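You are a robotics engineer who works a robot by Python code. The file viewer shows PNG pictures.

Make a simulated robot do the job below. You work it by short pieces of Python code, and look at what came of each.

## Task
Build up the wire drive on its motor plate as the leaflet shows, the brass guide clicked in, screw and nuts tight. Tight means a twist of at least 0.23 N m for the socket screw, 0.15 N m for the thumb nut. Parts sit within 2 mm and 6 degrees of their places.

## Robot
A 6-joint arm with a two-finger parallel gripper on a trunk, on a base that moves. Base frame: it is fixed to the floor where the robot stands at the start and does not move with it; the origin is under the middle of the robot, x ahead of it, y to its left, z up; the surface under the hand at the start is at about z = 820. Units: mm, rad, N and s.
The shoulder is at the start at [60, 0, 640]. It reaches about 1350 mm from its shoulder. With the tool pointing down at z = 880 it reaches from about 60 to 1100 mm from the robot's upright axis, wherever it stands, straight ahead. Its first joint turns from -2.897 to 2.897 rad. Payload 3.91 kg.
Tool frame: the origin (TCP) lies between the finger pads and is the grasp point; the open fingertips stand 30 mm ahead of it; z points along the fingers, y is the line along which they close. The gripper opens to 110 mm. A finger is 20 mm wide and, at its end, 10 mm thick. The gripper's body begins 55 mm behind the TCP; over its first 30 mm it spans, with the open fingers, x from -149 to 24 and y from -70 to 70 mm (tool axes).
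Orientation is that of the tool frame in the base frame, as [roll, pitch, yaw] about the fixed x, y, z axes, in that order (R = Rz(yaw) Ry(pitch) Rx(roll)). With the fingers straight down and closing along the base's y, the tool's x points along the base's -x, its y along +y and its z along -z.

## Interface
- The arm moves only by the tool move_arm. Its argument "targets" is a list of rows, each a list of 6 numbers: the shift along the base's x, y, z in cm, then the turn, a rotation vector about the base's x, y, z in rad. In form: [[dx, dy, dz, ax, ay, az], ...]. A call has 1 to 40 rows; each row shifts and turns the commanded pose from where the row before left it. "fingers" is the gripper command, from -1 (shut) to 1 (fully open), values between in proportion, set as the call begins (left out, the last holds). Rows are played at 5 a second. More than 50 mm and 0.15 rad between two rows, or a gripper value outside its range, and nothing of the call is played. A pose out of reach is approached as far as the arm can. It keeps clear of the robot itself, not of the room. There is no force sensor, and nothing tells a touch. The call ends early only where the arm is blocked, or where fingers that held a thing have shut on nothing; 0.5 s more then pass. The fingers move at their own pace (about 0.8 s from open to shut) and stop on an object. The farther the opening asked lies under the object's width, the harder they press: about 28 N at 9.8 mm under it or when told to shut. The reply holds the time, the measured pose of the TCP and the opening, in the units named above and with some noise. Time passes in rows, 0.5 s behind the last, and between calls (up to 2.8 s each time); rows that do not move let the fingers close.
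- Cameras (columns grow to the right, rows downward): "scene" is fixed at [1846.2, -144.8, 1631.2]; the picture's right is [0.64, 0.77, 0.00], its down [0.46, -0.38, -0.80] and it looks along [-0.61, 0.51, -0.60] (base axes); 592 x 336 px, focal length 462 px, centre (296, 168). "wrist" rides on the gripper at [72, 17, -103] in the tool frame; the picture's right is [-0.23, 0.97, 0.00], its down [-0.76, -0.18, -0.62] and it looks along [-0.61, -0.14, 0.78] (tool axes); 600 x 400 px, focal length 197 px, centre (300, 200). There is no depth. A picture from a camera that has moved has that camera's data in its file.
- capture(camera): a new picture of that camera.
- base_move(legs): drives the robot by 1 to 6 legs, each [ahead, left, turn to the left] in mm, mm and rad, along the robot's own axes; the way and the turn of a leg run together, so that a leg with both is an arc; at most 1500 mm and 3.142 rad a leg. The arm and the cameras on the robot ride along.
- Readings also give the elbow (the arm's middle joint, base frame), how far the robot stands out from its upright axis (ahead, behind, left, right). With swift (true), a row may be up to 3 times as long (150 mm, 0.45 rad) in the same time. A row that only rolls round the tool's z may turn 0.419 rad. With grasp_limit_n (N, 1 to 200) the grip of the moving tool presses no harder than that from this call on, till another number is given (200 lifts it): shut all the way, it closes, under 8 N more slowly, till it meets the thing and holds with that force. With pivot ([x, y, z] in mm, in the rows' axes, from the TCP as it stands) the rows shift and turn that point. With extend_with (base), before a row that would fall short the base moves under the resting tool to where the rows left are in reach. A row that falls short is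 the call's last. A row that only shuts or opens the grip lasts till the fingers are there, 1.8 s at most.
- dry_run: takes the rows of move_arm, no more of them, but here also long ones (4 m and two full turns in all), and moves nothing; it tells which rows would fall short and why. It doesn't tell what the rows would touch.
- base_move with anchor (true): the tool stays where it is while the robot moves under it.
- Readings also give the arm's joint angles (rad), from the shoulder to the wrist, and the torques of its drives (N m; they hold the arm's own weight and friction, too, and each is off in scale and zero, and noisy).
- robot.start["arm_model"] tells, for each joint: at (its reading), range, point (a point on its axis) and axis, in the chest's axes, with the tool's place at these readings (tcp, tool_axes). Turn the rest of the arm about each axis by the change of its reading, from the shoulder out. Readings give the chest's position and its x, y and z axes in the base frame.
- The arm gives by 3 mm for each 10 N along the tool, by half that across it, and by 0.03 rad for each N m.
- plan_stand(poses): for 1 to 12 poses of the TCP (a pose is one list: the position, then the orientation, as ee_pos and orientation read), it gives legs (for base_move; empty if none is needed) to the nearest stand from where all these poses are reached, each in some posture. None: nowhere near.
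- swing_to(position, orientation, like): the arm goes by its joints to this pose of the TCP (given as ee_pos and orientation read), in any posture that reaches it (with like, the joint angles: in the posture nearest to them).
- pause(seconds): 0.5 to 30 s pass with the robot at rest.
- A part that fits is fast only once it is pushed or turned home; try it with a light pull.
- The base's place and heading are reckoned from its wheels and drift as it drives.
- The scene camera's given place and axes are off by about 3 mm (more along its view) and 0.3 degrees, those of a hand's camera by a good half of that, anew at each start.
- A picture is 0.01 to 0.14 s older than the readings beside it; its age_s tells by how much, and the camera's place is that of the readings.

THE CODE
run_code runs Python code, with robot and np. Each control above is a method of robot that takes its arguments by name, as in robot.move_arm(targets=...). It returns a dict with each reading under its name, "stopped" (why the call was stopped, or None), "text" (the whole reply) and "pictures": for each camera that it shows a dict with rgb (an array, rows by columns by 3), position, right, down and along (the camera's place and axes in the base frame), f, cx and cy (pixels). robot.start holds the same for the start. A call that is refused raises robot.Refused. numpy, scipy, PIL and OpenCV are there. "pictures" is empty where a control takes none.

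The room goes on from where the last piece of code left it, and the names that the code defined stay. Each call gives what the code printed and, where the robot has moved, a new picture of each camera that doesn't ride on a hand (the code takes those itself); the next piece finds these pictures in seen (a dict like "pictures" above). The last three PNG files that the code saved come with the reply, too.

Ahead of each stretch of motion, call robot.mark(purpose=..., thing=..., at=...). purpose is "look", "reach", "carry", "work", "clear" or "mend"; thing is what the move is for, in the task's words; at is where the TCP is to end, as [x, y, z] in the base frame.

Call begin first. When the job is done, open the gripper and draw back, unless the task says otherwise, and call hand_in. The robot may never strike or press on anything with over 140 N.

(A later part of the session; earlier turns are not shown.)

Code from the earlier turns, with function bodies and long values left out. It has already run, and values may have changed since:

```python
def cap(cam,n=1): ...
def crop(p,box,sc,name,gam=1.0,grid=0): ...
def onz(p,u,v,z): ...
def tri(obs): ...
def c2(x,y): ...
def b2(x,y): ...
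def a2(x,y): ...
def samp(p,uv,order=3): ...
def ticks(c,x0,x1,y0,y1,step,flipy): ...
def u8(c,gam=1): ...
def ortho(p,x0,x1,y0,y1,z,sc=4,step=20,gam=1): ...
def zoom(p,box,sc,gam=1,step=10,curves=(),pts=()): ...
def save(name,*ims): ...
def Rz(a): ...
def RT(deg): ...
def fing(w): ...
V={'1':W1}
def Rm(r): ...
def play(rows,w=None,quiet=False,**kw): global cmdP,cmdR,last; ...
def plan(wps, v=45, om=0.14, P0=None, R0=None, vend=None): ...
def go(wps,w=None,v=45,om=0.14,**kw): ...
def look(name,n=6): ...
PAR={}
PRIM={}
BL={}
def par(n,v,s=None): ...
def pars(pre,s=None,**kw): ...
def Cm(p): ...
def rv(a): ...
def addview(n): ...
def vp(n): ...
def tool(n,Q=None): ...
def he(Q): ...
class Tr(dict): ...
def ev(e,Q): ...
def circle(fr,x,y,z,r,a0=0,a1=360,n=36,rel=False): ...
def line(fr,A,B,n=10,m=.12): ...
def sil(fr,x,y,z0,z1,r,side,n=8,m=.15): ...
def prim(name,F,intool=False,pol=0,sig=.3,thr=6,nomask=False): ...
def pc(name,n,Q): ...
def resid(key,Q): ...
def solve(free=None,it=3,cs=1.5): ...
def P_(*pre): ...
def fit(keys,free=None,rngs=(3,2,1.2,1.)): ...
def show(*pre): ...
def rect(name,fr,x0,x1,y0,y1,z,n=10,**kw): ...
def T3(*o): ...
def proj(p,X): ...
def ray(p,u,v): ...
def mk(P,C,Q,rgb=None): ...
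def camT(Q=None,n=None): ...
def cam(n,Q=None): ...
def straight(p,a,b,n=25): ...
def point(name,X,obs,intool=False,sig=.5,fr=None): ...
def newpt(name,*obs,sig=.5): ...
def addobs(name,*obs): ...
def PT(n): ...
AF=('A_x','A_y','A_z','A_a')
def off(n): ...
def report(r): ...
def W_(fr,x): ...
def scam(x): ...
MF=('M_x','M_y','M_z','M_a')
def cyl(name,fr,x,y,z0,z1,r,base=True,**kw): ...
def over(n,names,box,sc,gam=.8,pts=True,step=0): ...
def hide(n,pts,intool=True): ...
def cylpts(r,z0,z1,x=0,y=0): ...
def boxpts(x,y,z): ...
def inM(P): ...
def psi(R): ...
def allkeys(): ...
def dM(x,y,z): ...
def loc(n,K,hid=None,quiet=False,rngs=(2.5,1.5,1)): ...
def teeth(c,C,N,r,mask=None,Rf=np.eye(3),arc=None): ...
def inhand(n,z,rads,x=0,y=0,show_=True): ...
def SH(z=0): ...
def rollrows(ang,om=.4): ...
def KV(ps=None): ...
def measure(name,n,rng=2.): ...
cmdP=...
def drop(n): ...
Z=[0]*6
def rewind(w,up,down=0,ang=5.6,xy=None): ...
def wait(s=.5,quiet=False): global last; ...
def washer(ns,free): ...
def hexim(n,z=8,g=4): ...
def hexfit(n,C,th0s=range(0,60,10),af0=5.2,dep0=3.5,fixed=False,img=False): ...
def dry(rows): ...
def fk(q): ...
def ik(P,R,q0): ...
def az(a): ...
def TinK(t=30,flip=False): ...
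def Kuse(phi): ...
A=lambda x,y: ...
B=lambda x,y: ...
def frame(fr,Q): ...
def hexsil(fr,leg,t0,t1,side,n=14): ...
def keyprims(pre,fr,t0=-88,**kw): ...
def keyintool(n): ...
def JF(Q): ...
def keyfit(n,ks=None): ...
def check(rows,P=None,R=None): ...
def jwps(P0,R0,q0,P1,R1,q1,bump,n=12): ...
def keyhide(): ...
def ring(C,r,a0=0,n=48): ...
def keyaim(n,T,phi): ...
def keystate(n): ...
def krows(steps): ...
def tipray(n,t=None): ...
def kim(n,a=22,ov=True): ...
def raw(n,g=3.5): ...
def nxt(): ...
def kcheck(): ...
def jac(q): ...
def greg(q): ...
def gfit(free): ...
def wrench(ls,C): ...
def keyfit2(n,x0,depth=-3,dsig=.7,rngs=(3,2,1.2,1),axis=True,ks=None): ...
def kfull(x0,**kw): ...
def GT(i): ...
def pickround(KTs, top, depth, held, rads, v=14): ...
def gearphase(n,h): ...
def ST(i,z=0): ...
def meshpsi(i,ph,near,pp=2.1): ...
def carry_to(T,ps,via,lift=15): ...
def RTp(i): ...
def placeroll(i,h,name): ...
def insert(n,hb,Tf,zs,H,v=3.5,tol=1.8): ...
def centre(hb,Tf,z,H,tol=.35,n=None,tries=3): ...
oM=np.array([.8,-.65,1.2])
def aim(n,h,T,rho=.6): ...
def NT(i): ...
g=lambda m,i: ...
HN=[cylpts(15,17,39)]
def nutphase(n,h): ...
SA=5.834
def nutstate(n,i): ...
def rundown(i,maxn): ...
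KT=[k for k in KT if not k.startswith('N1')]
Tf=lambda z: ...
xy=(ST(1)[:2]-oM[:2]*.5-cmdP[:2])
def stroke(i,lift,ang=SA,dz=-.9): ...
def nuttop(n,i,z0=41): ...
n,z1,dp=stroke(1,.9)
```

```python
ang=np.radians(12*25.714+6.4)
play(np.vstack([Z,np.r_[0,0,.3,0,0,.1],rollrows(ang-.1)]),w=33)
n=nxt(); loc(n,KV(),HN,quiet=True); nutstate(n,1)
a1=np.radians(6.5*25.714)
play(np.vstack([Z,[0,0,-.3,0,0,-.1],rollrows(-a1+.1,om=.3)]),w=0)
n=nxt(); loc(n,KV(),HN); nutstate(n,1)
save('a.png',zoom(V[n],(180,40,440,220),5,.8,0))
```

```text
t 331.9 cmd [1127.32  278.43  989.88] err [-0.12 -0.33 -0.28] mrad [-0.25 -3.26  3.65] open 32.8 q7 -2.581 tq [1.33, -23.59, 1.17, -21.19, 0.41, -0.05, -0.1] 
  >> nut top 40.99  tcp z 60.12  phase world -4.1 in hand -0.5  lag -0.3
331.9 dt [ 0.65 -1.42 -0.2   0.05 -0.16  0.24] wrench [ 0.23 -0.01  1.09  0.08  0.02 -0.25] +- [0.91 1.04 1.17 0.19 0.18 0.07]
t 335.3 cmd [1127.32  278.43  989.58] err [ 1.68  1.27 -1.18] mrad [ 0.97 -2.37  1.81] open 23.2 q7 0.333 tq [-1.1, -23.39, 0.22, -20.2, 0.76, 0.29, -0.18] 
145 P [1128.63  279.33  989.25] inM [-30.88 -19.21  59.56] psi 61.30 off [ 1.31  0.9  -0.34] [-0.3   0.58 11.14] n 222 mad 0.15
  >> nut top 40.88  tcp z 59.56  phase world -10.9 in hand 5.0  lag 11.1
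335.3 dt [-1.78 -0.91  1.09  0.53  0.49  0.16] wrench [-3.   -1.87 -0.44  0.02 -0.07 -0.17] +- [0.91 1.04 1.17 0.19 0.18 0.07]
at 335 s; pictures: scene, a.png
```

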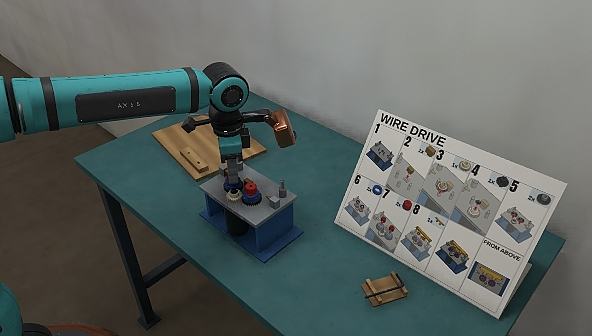

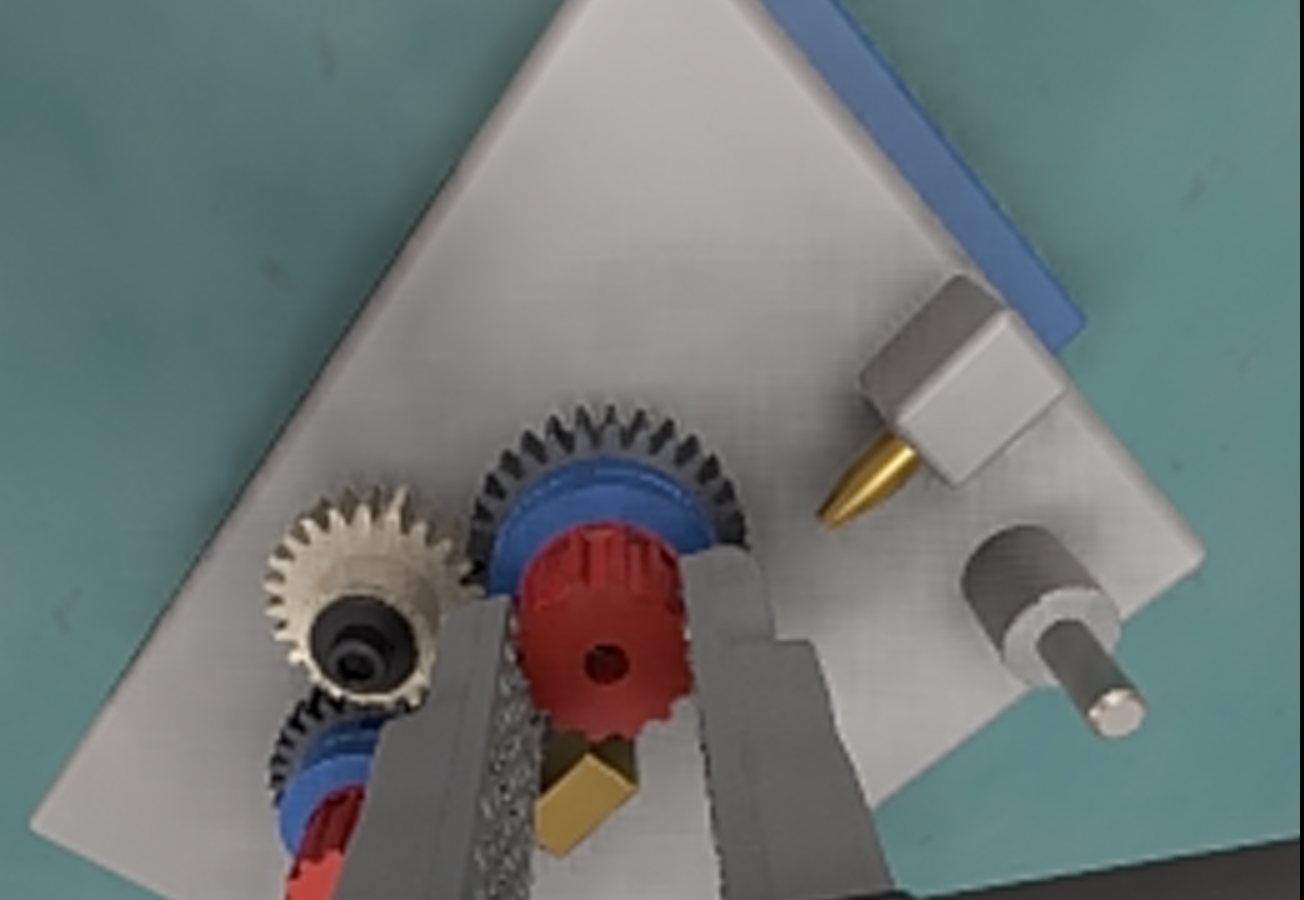

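```python
play(rollrows(-np.radians(1.5*25.714),om=.2))
n=nxt(); loc(n,KV(),HN); nutstate(n,1)
save('a.png',zoom(V[n],(180,40,440,220),5,.8,0))
```

```text
t 336.9 cmd [1127.32  278.43  989.58] err [ 1.58 -0.43  0.22] mrad [-1.35  4.85  6.01] open 23.6 q7 1.002 tq [-1.25, -21.81, 1.78, -21.97, 1.12, -0.73, -0.13] 
146 P [1128.59  278.23  989.3 ] inM [-31.06 -20.29  59.61] psi 22.66 off [ 1.27 -0.2  -0.29] [-0.67  4.31  9.99] n 104 mad 0.14
  >> nut top 40.74  tcp z 59.61  phase world -9.3 in hand -6.3  lag 10.0
336.9 dt [-1.93  0.7  -0.76  0.97 -0.6   0.21] wrench [-3.46  3.2   0.15  0.01  0.01 -0.21] +- [0.91 1.05 1.17 0.19 0.18 0.07]
at 337 s; pictures: scene, a.png
```

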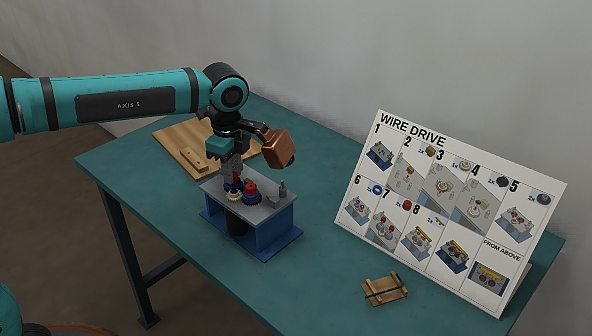

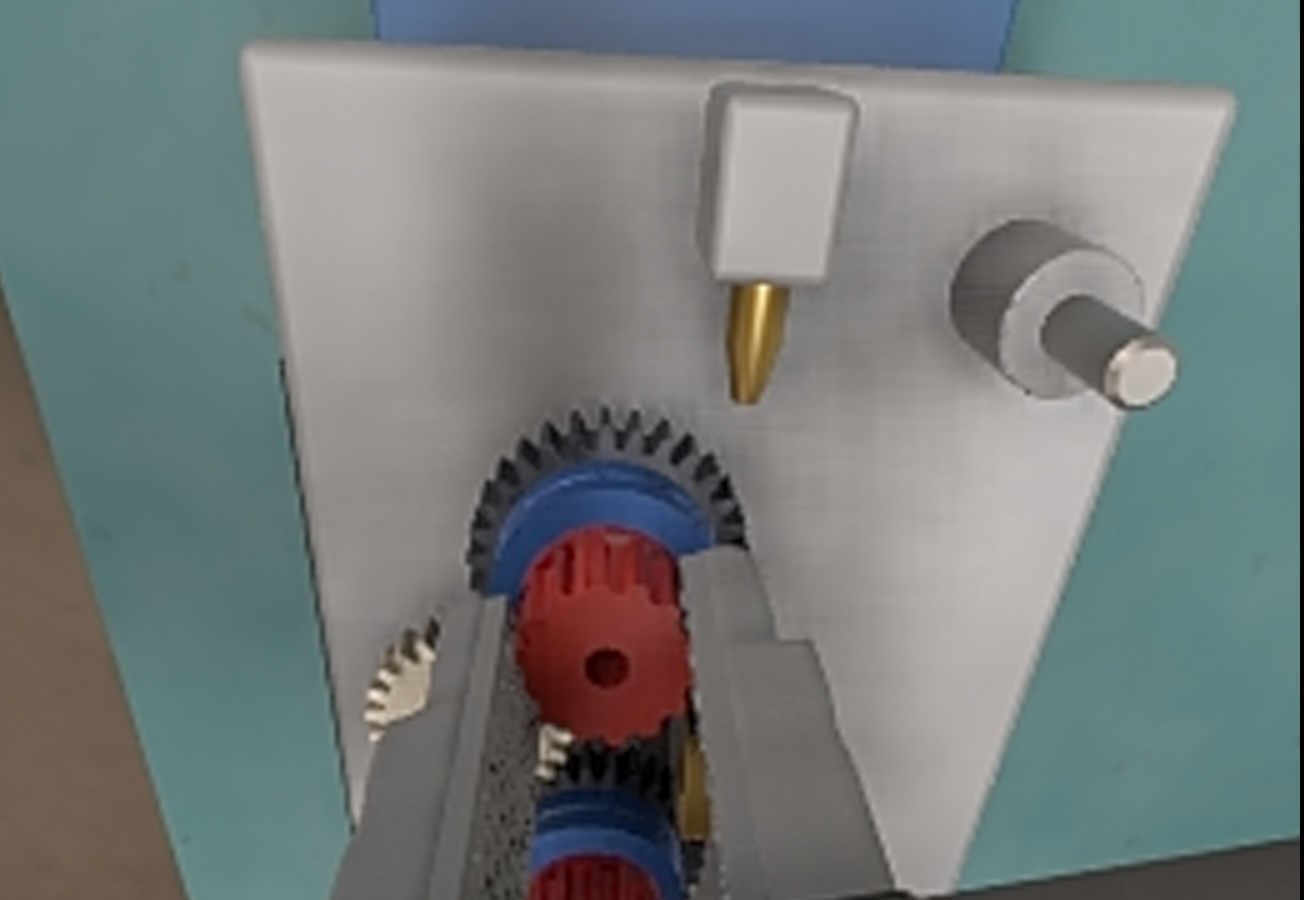

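```python
play(rollrows(-np.radians(13),om=.14))
n=nxt(); loc(n,KV(),HN); nutstate(n,1)
r=[robot.capture(camera='wrist') for k in range(4)]
print([ (q.get('clock'),q.get('joint torques')) for q in r])
save('a.png',zoom(V[n],(180,40,440,220),5,.8,0))
```

```text
t 337.8 cmd [1127.32  278.43  989.58] err [ 2.18 -0.93 -1.78] mrad [ 0.05 -4.04 -0.1 ] open 23.4 q7 1.239 tq [-0.62, -21.34, 1.88, -22.74, 0.22, -0.54, -0.4] 
147 P [1127.94  278.    988.97] inM [-31.73 -20.45  59.29] psi 9.24 off [ 0.62 -0.43 -0.61] [ 0.49 -3.37  2.56] n 110 mad 0.13
  >> nut top 40.38  tcp z 59.29  phase world -9.5 in hand 7.0  lag 2.6
337.8 dt [-1.3   1.02 -1.56  0.09 -0.45 -0.06] wrench [-0.61  2.62  0.91 -0.08 -0.07  0.07] +- [0.91 1.05 1.17 0.19 0.18 0.07]
[(None, None), (None, None), (None, None), (None, None)]
at 338 s; pictures: scene, a.png
```

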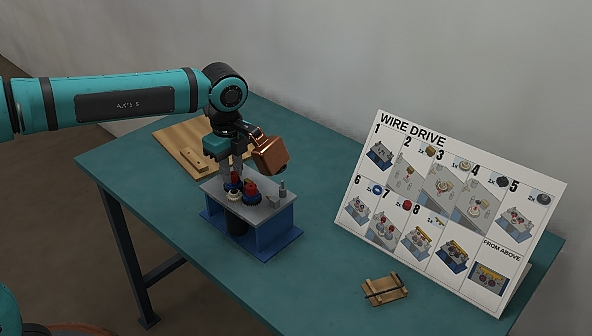

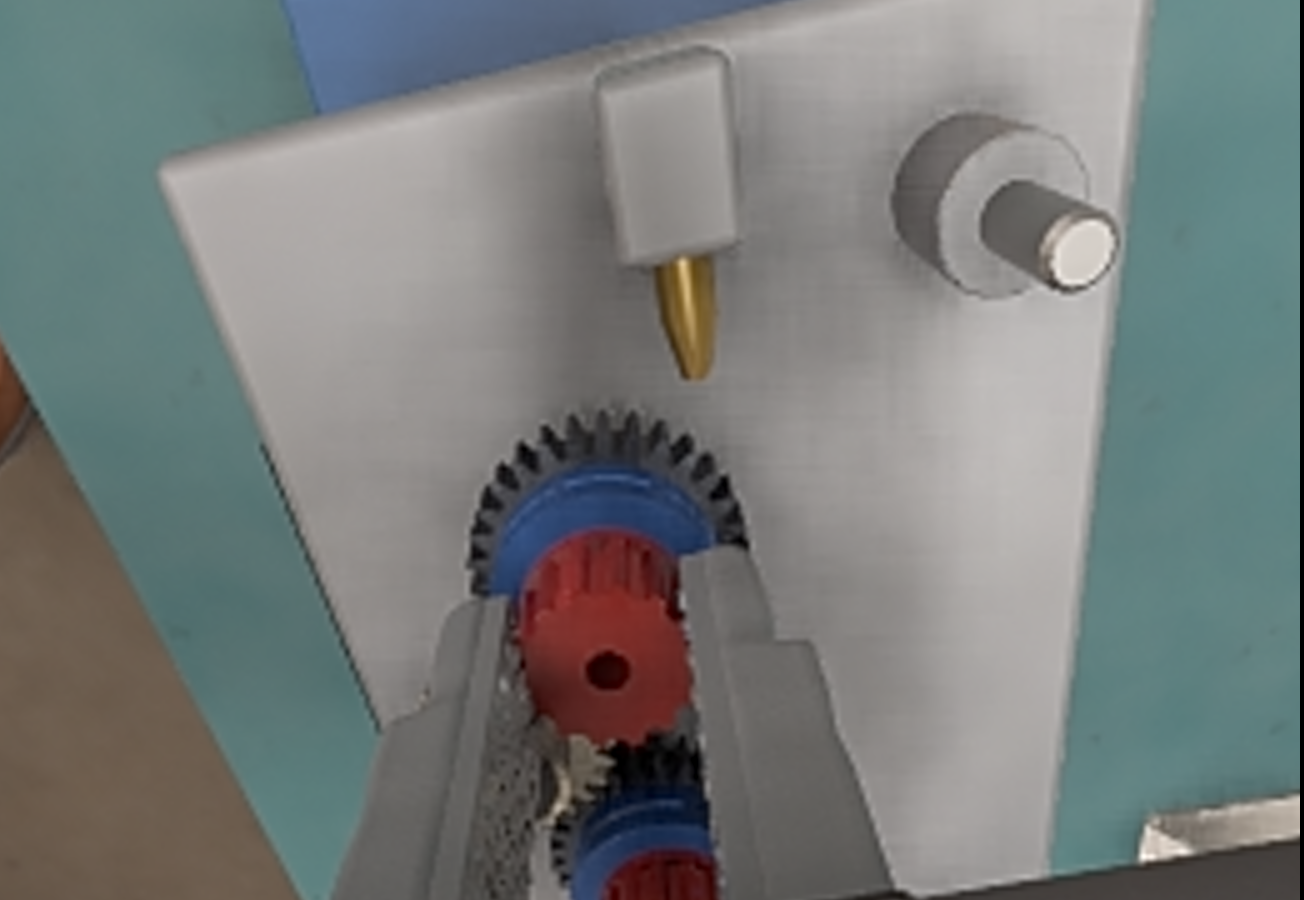

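```python
def Aw(x,y,z=0):
    O,R=frame(AF,PAR); return O+R@np.array([x,y,z],float)
good=[]
for k in V:
    try:
        c=cam(k); X=np.array([Aw(-86,0),Aw(86,0),Aw(0,-30,-10)])
        if ((X-c['position'])@c['along']).min()<30: continue
        u=proj(c,X)
        if (u[:,0]>0).all() and (u[:,0]<600).all() and (u[:,1]>0).all() and (u[:,1]<400).all() and all(V[k]['mask'][int(b),int(a)] for a,b in u):
            good.append((k,round(np.linalg.norm(u[0]-u[1])),u.mean(0).round()))
    except Exception as e: pass
print(good)
print({k:round(PAR[k],2) for k in PAR if k.startswith('m_') or k.startswith('M_')})
s=cap('scene',12)
save('a.png',zoom(s,(420,205,530,310),9,1,0))
ims=[]
for k,L,u in sorted(good,key=lambda g:-g[1])[:3]:
    r=L*.65; ims.append(zoom(V[k],(u[0]-r,u[1]-r,u[0]+r,u[1]+r),320/r,.9,0))
save('b.png',*ims)
```

```text
[('1', 82, array([322., 182.])), ('2', 192, array([463., 113.])), ('23', 65, array([ 29., 187.])), ('24', 65, array([ 24., 191.])), ('29', 64, array([ 22., 205.])), ('31', 64, array([ 22., 205.])), ('33', 64, array([ 21., 205.])), ('43', 64, array([ 20., 205.])), ('51', 7, array([112., 197.])), ('52', 6, array([108., 201.])), ('53', 6, array([108., 201.])), ('73', 7, array([104., 195.])), ('74', 8, array([113., 189.])), ('114', 60, array([ 29., 200.])), ('115', 60, array([ 25., 202.])), ('144', 61, array([ 81., 223.]))]
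{'M_x': np.float64(1156.85), 'M_y': np.float64(302.27), 'M_z': np.float64(929.69), 'M_a': np.float64(7.21), 'm_kL': np.float64(5.27), 'm_kW': np.float64(2.27), 'm_kz': np.float64(10.5), 'm_oL': np.float64(8.91), 'm_oW': np.float64(5.8), 'm_sy': np.float64(-44.29), 'm_sr': np.float64(5.92), 'm_sz': np.float64(19.98), 'm_sh': np.float64(2.94), 'm_dx': np.float64(31.94), 'm_dy': np.float64(-20.31), 'm_dr': np.float64(4.93), 'm_dz': np.float64(22.0), 'm_dt': np.float64(34.0), 'm_px': np.float64(74.93), 'm_py': np.float64(37.65), 'm_pr': np.float64(8.92), 'm_pz': np.float64(18.07), 'm_qr': np.float64(3.85), 'm_qz': np.float64(46.0), 'm_L': np.float64(96.0), 'm_y0': np.float64(-71.58), 'm_y1': np.float64(62.05), 'm_ez': np.float64(-1.56), 'm_ez2': np.float64(-7.0), 'm_x0': np.float64(-99.4), 'm_x1': np.float64(99.41), 'm_bx0': np.float64(-119.56), 'm_bx1': np.float64(119.77), 'm_by0': np.float64(-71.55), 'm_bz': np.float64(-105.74), 'm_bz0': np.float64(-110.09), 'm_wy': np.float64(-9.01), 'm_wz': np.float64(22.48), 'm_wx0': np.float64(79.01), 'm_wx1': np.float64(97.73), 'm_fy': np.float64(-72.3), 'm_fz': np.float64(-8.91)}
at 338 s; pictures: a.png, b.png
```

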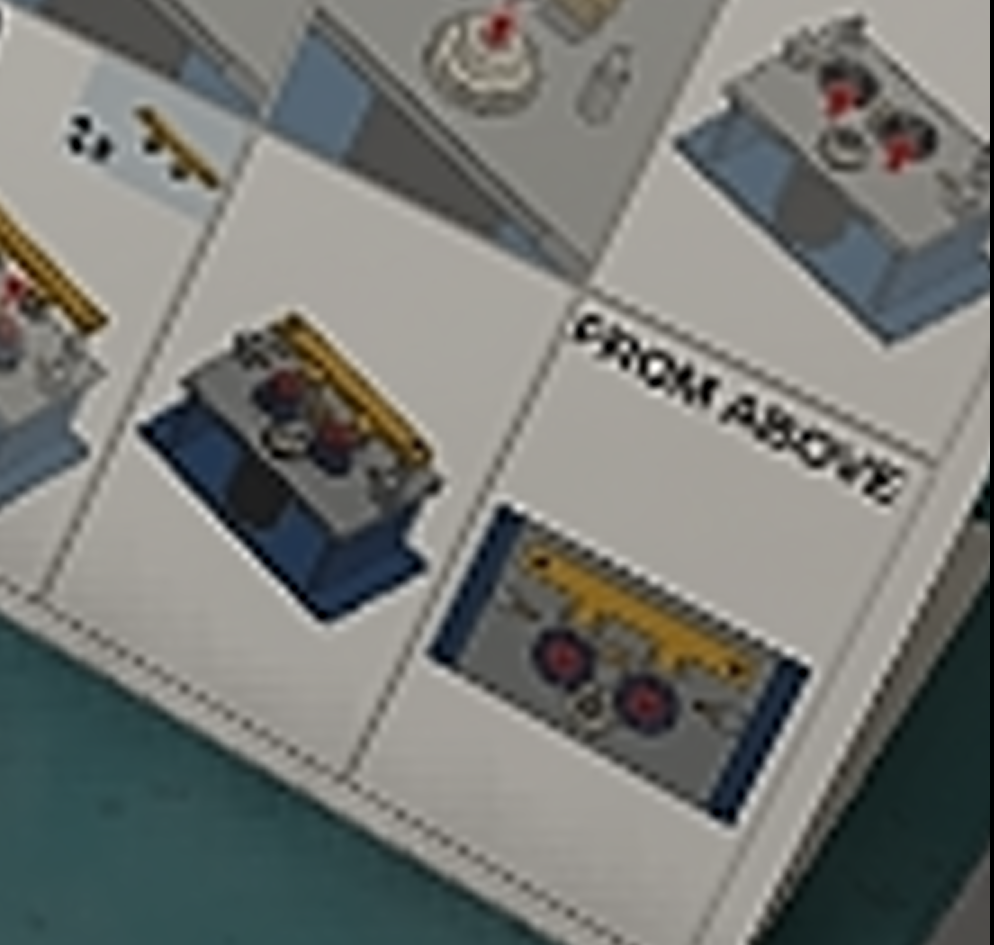

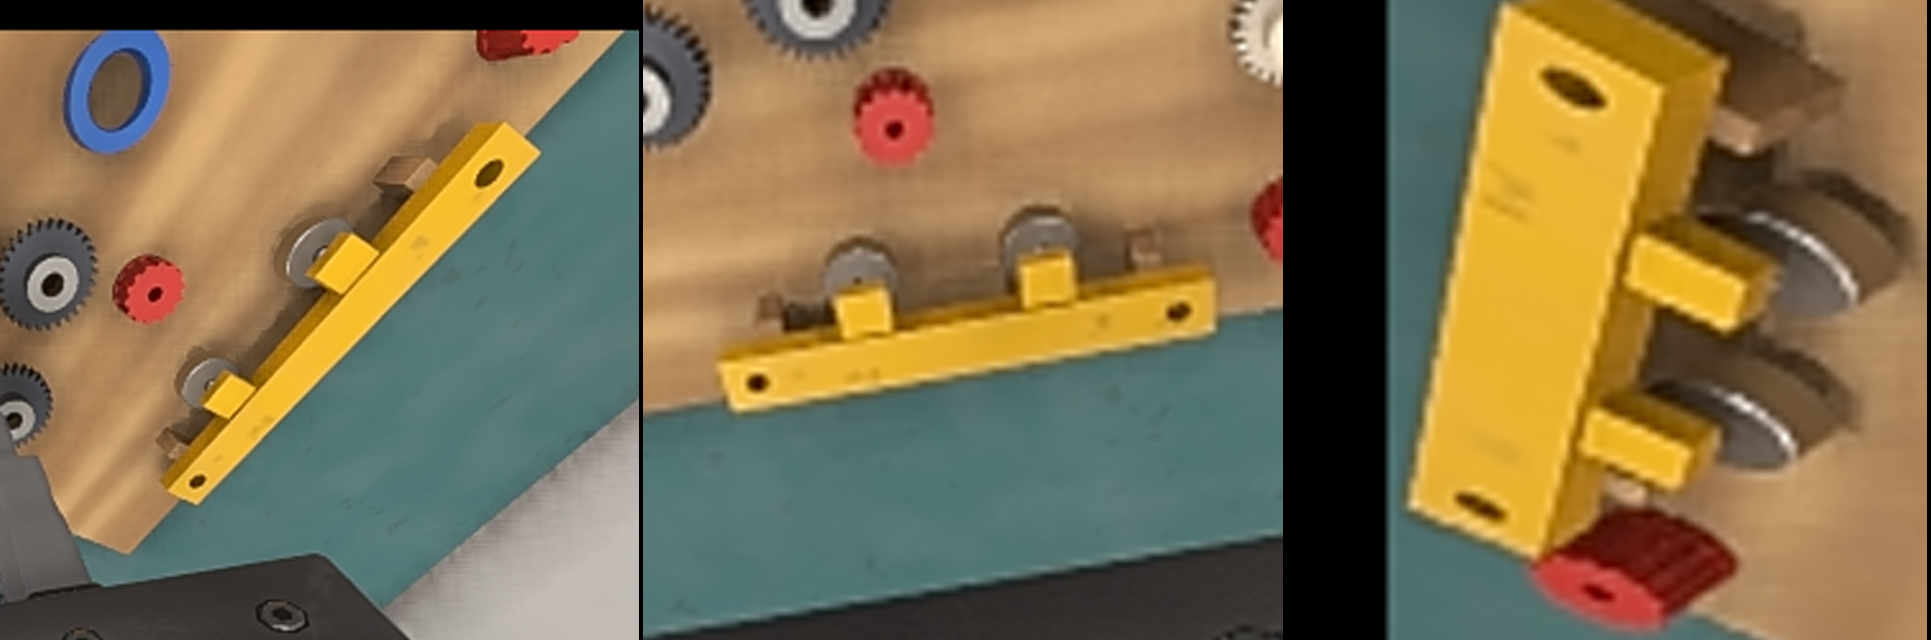

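```python
def wire(n,curves,box,sc,gam=.85): return zoom(cam(n),box,sc,gam,0,curves=curves)
def rectc(f,x0,x1,y0,y1,z): return np.array([f(x0,y0,z),f(x1,y0,z),f(x1,y1,z),f(x0,y1,z),f(x0,y0,z)])
def circ(f,x,y,z,r): return np.array([f(x+r*np.cos(a),y+r*np.sin(a),z) for a in np.linspace(0,2*np.pi,40)])
L,Wd=PAR['A_L'],PAR['A_W']
cs=[rectc(Aw,-L,L,-Wd,Wd,0),rectc(Aw,-L,L,-Wd,Wd,-18)]+[circ(Aw,s*32,-24,z,15) for s in(-1,1) for z in(-22,-30)]
u=proj(cam('133'),Aw(0,-15,-10))
save('a.png',wire('2',cs,(370,30,560,190),6),wire('114',cs,(0,160,80,240),10))
Mw=lambda x,y,z:W_(MF,[x,y,z])
ims=[]
for k,s in(('147',-1),('146',-1),('145',-1),('128',1),('128',-1)):
    cs=[circ(Mw,s*PAR['m_px'],PAR['m_py'],z,r) for z,r in((18,9),(18,3.85),(44,3.85))]
    u=proj(cam(k),Mw(s*75,37.6,30)); ims.append(wire(k,cs,(u[0]-30,u[1]-30,u[0]+30,u[1]+30),6))
save('b.png',*ims)
```

```text
at 338 s; pictures: a.png, b.png
```

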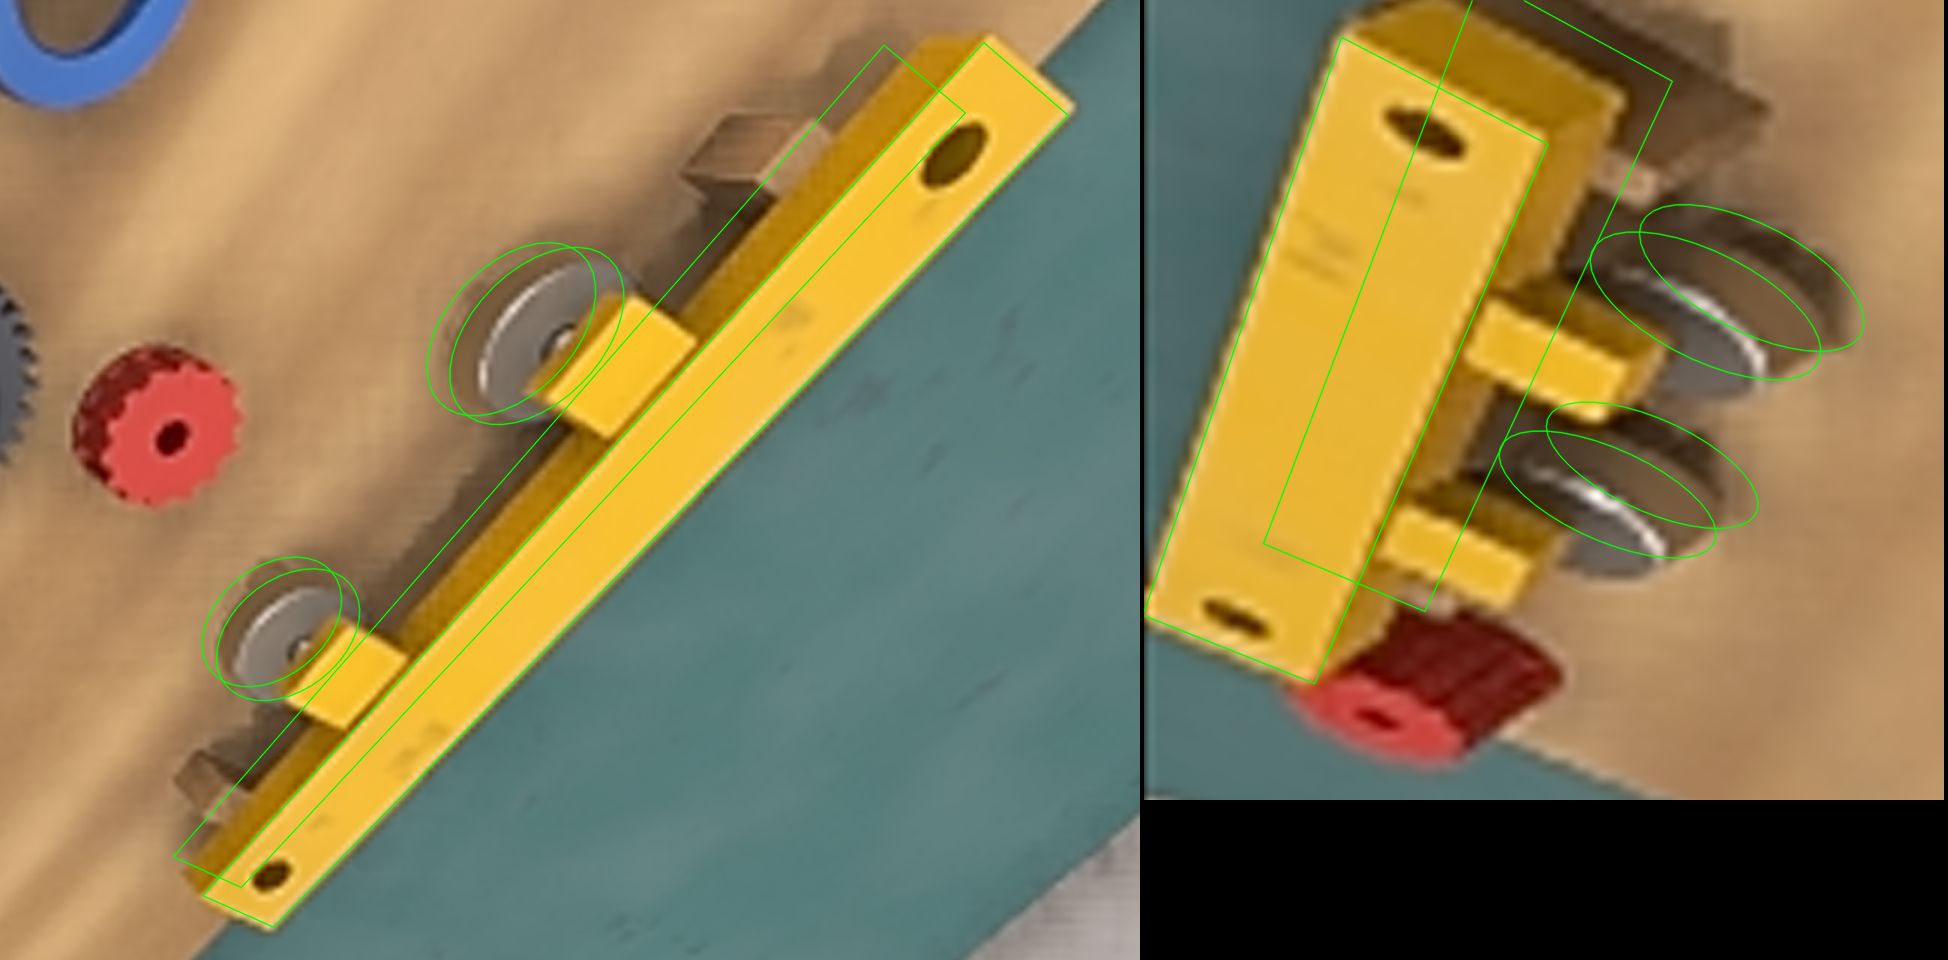

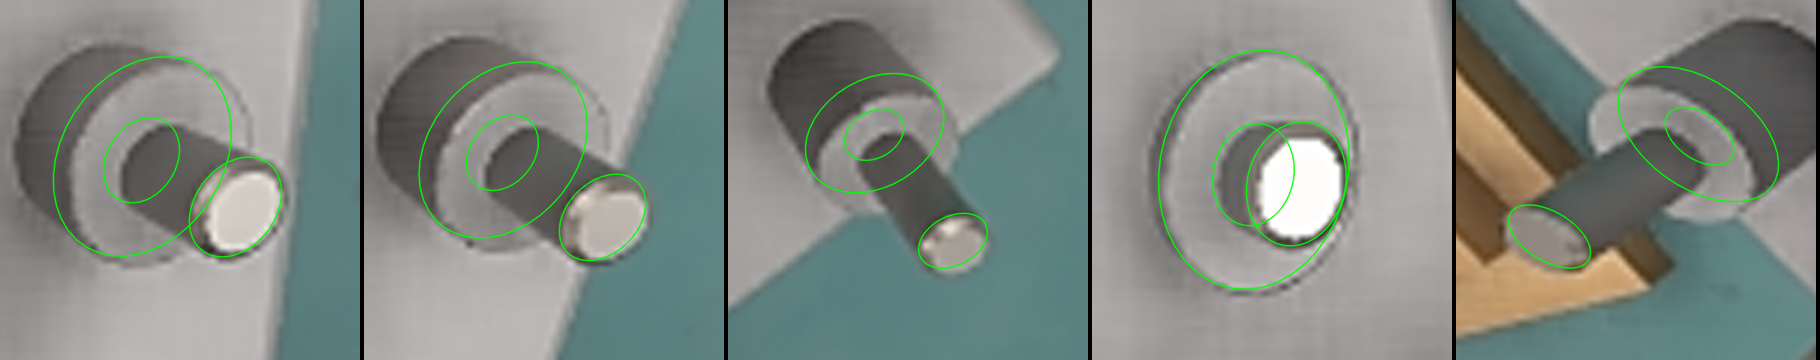

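```python
robot.mark(purpose='clear',thing='second thumb nut',at=(cmdP+[-3,1,36]).tolist())
play(np.vstack([Z,plan([(cmdP+[0,0,18],None),(cmdP+[-3,1,36],None)],v=22)]),w=42)
n=nxt(); loc(n,KV()); print(nuttop(n,1))
nA=n
T=Aw(0,0,46)-np.array([0,0,0])
robot.mark(purpose='reach',thing='yellow pressure arm',at=Aw(0,0,14).tolist())
play(np.vstack([plan([([1030,335,1025],RT(4)),(T+[14,-8,30],RT(PAR['A_a'])),(T,None)]),Z]))
KT=[k for k in KT if not k.startswith('N2')]
n=nxt(); loc(n,KT)
save('a.png',over(n,KT,(0,0,600,300),2.5))
save('b.png',zoom(V[nA],(180,40,440,220),5,.8,0))
```

```text
t 339.0 cmd [1124.32  279.43 1025.58] err [-0.72  0.07 -0.48] mrad [ 0.36 -6.02 -0.1 ] open 41.1 q7 1.246 tq [0.64, -21.48, 1.66, -20.7, 0.14, 0.01, -0.52] 
148 P [1124.37  279.29 1025.22] inM [-35.11 -18.71  95.54] psi 9.06 off [ 0.05 -0.14 -0.36] [ 1.32 -4.7  -0.59] n 138 mad 0.09
(np.float64(40.81), np.float64(-10.0))
t 342.7 cmd [784.9  495.69 909.55] err [ 0.1   1.11 -0.75] mrad [ 2.39 -5.1   0.33] open 41.1 q7 1.925 tq [1.59, -46.71, 1.3, -21.91, 0.08, -0.07, -0.38] 
149 P [784.41 495.89 909.07] inM [-345.18  238.86  -20.62] psi -2.29 off [-0.49  0.2  -0.48] [ 0.7  -3.83  0.98] n 99 mad 0.16
at 343 s; pictures: scene, a.png, b.png
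```

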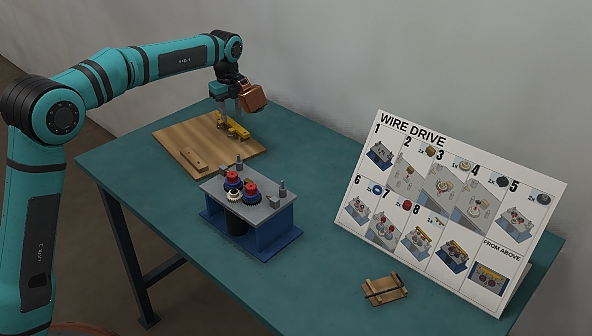

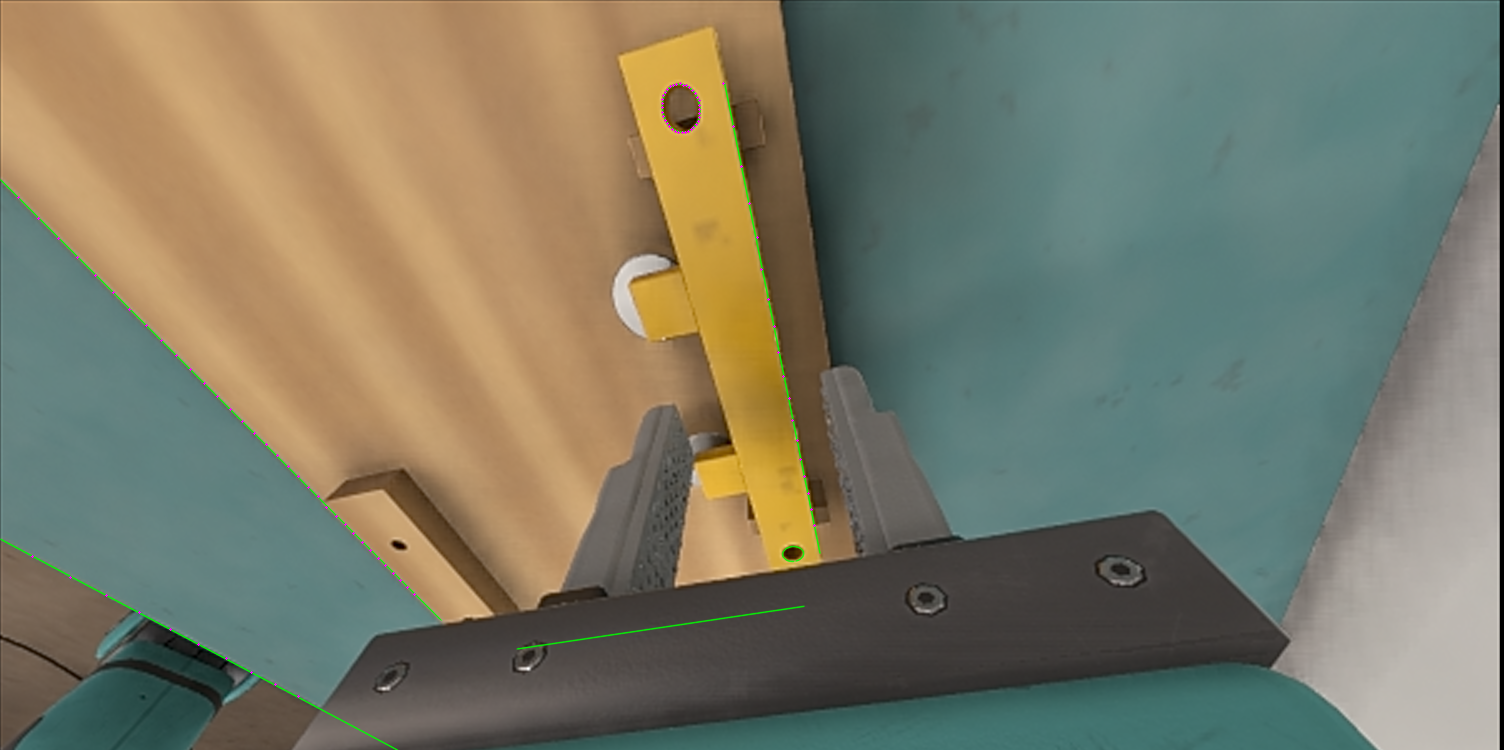

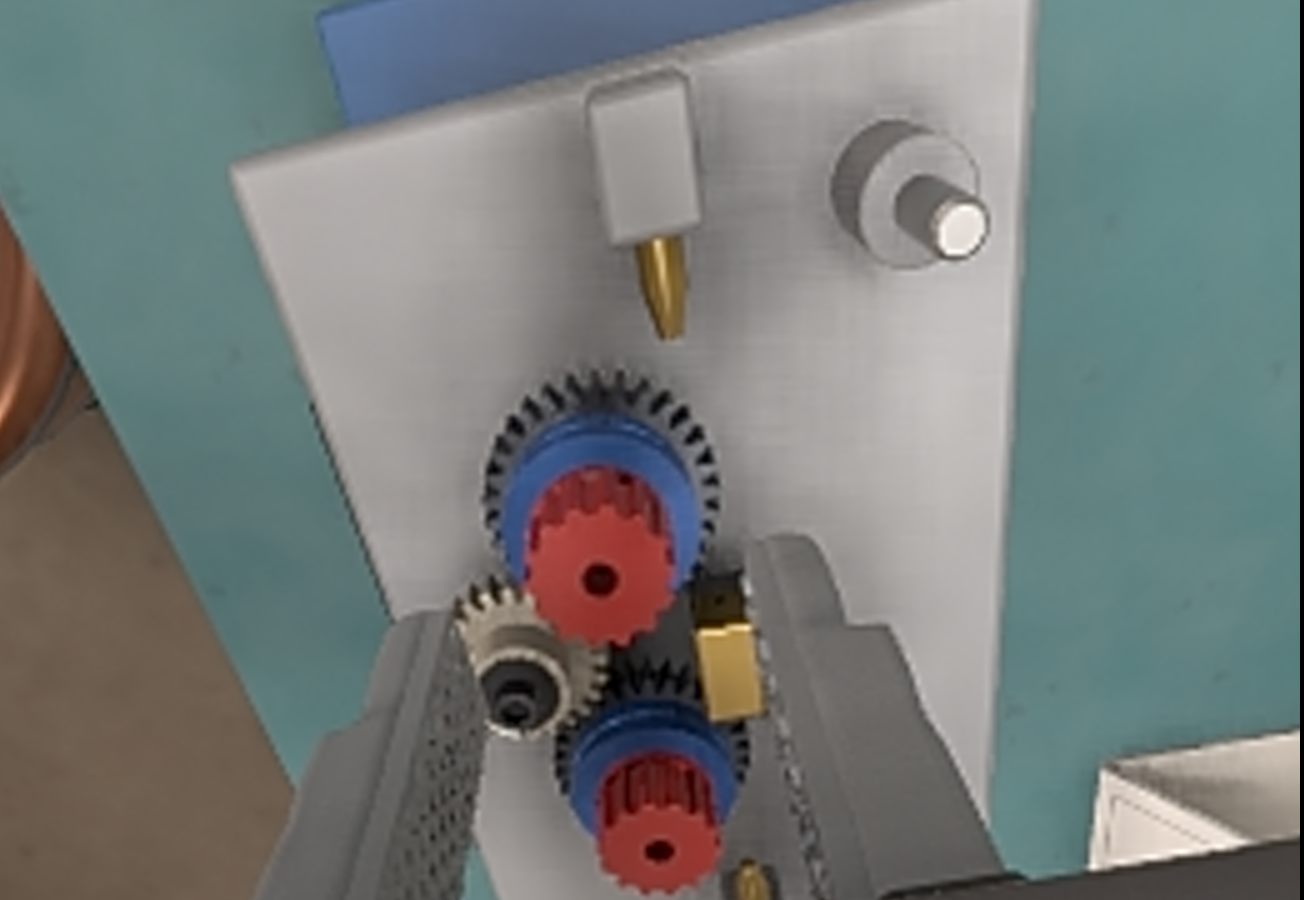

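```python
print([k for k in PRIM if k.startswith('A_')],[k for k in BL if k[0].startswith('A_')][-20:])
prim('A_S',line(AF,('-A_L','-A_W',0),('A_L','-A_W',0),24,.04),thr=8)
prim('A_N2',line(AF,('-A_L','A_W',0),('A_L','A_W',0),24,.04),thr=8)
prim('A_Wd',line(AF,('-A_L','-A_W',0),('-A_L','A_W',0),8),thr=8)
prim('A_f2',circle(AF,'A_d',0,0,'A_h',n=20),nomask=True)
ks=[(k,v) for v in('129','131','149') for k in('A_S','A_N2','A_Wd','A_h1')]+[('A_f2','149')]
fit(ks,free=['A_x','A_y','A_z','A_a','A_h','A_W','A_L']+vp('149')+vp('129')+vp('131'),rngs=(1.5,1))
print({k:round(PAR[k],2) for k in PAR if k.startswith('A_')},off('149'))
for k in ks:
    if k in BL: r=resid(k,PAR); print(k,len(r),'%.2f %.2f'%(np.median(r),r.std()))
# post tops
pars('q_',2,x1=-74.93,y1=37.65,x2=74.93,y2=37.65,z=45.2,r=3.2,sz=24,sr=8.9)
for i in (1,2):
    prim('Qt%d'%i,circle(MF,'q_x%d'%i,'q_y%d'%i,'q_z','q_r',n=24),thr=8)
    prim('Qs%d'%i,circle(MF,'q_x%d'%i,'q_y%d'%i,'q_sz','q_sr',-70,70,n=16,rel=True),thr=6)
cand={1:[],2:[]}
for k in V:
    if not k.isdigit() or int(k)<20: continue
    c=cam(k)
    for i,s in((1,-1),(2,1)):
        X=Mw(s*75,37.6,45); d=X-c['position']
        if d@c['along']<30 or np.linalg.norm(d)>175: continue
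        u=proj(c,X)
        if 15<u[0]<585 and 15<u[1]<300 and V[k]['mask'][int(u[1]),int(u[0])]: cand[i].append((k,round(np.degrees(np.arccos(-d[2]/np.linalg.norm(d))))))
print(cand)
```

```text
['A_h1', 'A_h2', 'A_N'] [('A_N', '105'), ('A_h1', '106'), ('A_h1', '107'), ('A_h1', '111'), ('A_h2', '111'), ('A_N', '111'), ('A_h2', '112'), ('A_N', '112'), ('A_h2', '113'), ('A_N', '113'), ('A_h1', '129'), ('A_N', '129'), ('A_h1', '130'), ('A_N', '130'), ('A_h1', '131'), ('A_N', '131'), ('A_h1', '132'), ('A_N', '132'), ('A_h1', '149'), ('A_N', '149')]
{'A_x': np.float64(784.92), 'A_y': np.float64(495.73), 'A_z': np.float64(863.55), 'A_a': np.float64(-2.35), 'A_d': np.float64(75.01), 'A_h': np.float64(4.43), 'A_L': np.float64(84.11), 'A_W': np.float64(10.96)} (array([-0.48,  0.16, -0.16]), array([ 1.74, -4.57,  0.63]))
('A_S', '129') 7 -0.20 0.19
('A_N2', '129') 6 0.11 0.16
('A_h1', '129') 36 0.03 0.13
('A_S', '131') 7 -0.05 0.14
('A_N2', '131') 6 0.10 0.12
('A_h1', '131') 36 0.08 0.09
('A_S', '149') 20 0.04 0.17
('A_N2', '149') 23 -0.09 0.30
('A_h1', '149') 36 0.06 0.15
('A_f2', '149') 20 -0.03 0.21
{1: [('28', 40), ('30', 40), ('32', 40), ('34', 40), ('35', 40), ('37', 40), ('38', 41), ('39', 41), ('46', 37), ('47', 37), ('48', 37), ('133', 35), ('134', 35), ('135', 37), ('136', 38), ('137', 28), ('138', 38), ('139', 29), ('140', 39), ('141', 29), ('142', 38), ('143', 29), ('144', 43), ('145', 42), ('146', 30), ('147', 25), ('148', 20)], 2: [('94', 32), ('95', 35), ('96', 35), ('97', 35), ('98', 35), ('99', 35), ('100', 35), ('101', 35), ('102', 34), ('103', 36), ('104', 38), ('114', 7), ('115', 7), ('116', 7), ('117', 7), ('118', 7), ('119', 9), ('120', 8), ('121', 9), ('122', 7), ('123', 9), ('124', 7), ('125', 9), ('126', 8), ('127', 9), ('128', 9)]}
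at 343 s; pictures: none, as the robot has not moved
```

```python
O,R=frame(AF,PAR)
print([(R.T@(onz(cam('149'),u/2.5,v/2.5,PAR['A_z'])-O)).round(1) for u,v in((619,55),(716,27))])
par('A_L',87.5,2); fit([('A_Wd',v) for v in('129','131','149')],free=['A_L'],rngs=(3,1.5)); print(PAR['A_L'],[np.median(resid(('A_Wd',v),PAR)).round(2) for v in('129','131','149')])
v1=['137','139','141','145','146','147','148','133','46']; v2=['114','116','118','120','122','128','94','96','100']
ks=[('Qt1',v) for v in v1]+[('Qt2',v) for v in v2]+[('Qs1',v) for v in v1]+[('Qs2',v) for v in v2]
fit(ks,free=[k for k in PAR if k.startswith('q_')],rngs=(1.5,1,1))
print({k:round(PAR[k],2) for k in PAR if k.startswith('q_')})
def ov(v,i):
    u=proj(cam(v),Mw(PAR['q_x%d'%i],37.6,35)); return over(v,['Qt%d'%i,'Qs%d'%i],(u[0]-25,u[1]-25,u[0]+25,u[1]+25),6)[:299,:299]
save('a.png',np.vstack([np.hstack([ov(v,1) for v in ['137','145','146','147','148','133']]),np.hstack([ov(v,2) for v in ['114','118','122','128','94','100']])]))
```

```text
[array([-87. , -10.6,   0. ]), array([-86.5,  11.6,   0. ])]
86.82467571938109 [np.float64(-0.05), np.float64(-0.15), np.float64(0.11)]
{'q_x1': np.float64(-74.87), 'q_y1': np.float64(37.61), 'q_x2': np.float64(74.87), 'q_y2': np.float64(37.53), 'q_z': np.float64(46.07), 'q_r': np.float64(3.04), 'q_sz': np.float64(22.79), 'q_sr': np.float64(8.52)}
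at 343 s; pictures: a.png
```

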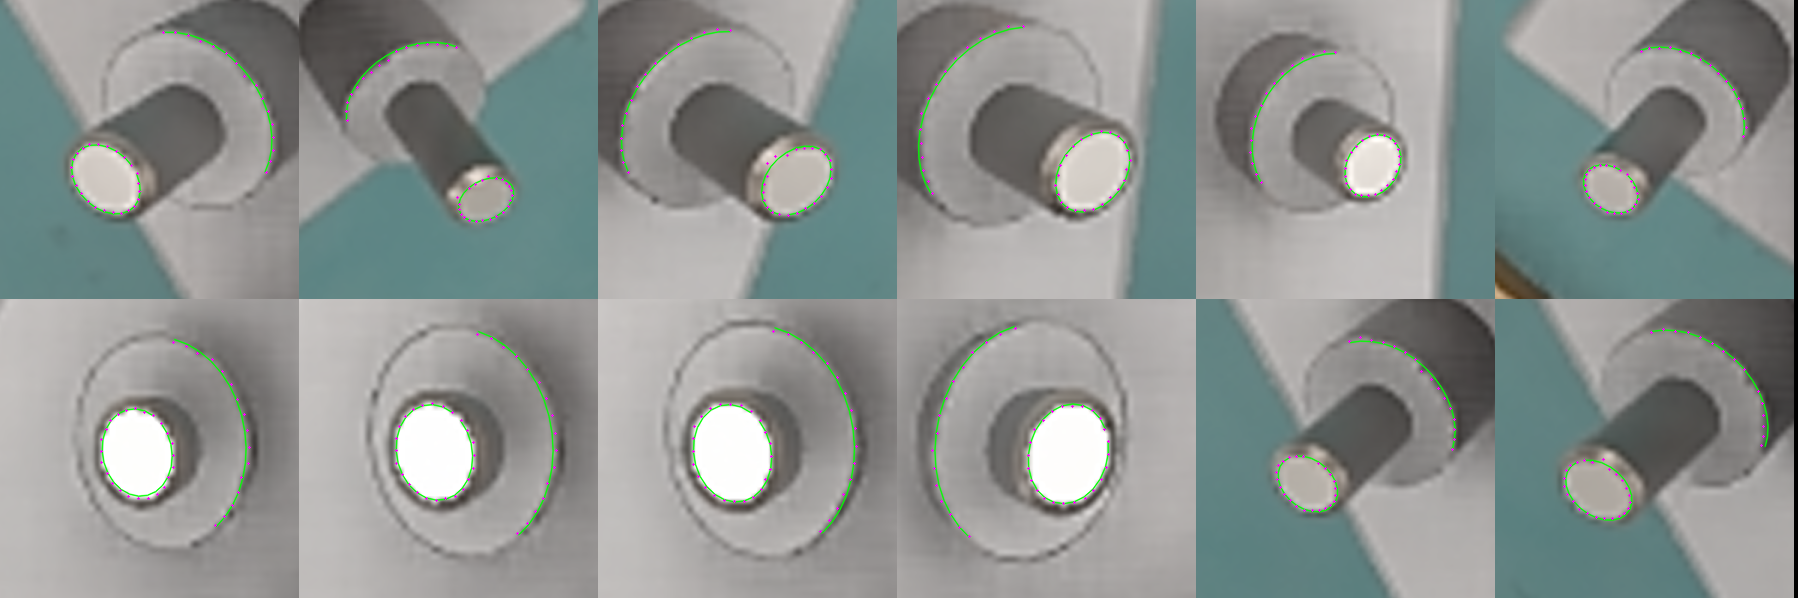

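```python
KA=['T_S','B_S','A_h1','A_S','A_N2','A_Wd']
n='149'; P,R=tool(n); t=cmdP+Aw(0,0,-6)-(P+R@[0,0,22]); print(t-cmdP)
play(np.vstack([plan([(t,None)],v=14),Z]))
n=nxt(); loc(n,KA); P,R=tool(n); d=Aw(0,0,-6)-(P+R@[0,0,22]); print(d); assert np.linalg.norm(d)<3
play([np.r_[d[:2]*.8,0,0,0,0],Z,Z],w=0)
n=nxt(); loc(n,KA); P,R=tool(n)
print([R.T@(Aw(x,0,0)-P) for x in(-75,0,75)])
save('a.png',over(n,KA,(100,0,500,260),3.5))
```

```text
[  0.41  -0.15 -29.85]
t 343.9 cmd [785.3  495.54 879.7 ] err [ 0.2   1.06 -1.  ] mrad [ 2.39 -5.1   0.33] open 41.1 q7 1.923 tq [0.7, -48.42, 1.8, -20.25, 0.03, 0.03, -0.32] 
150 P [785.38 495.66 879.01] inM [-344.24  238.51  -50.67] psi -2.39 off [ 0.08  0.12 -0.69] [ 0.48 -4.18 -0.78] n 104 mad 0.11
[-0.55  0.06  0.53]
t 344.9 cmd [784.86 495.59 879.7 ] err [ 0.14 -0.29  0.2 ] mrad [ 3.51 -2.14  1.33] open 21.5 q7 1.923 tq [1.17, -45.91, 1.45, -21.39, -0.02, 0.09, -0.12] 
151 P [785.41 495.5  879.79] inM [-344.24  238.35  -49.9 ] psi -2.36 off [ 0.54 -0.09  0.08] [ 4.29 -1.72 -0.29] n 84 mad 0.09
[array([75.52,  0.12, 16.12]), array([ 0.52,  0.14, 16.24]), array([-74.48,   0.16,  16.36])]
at 345 s; pictures: scene, a.png
```

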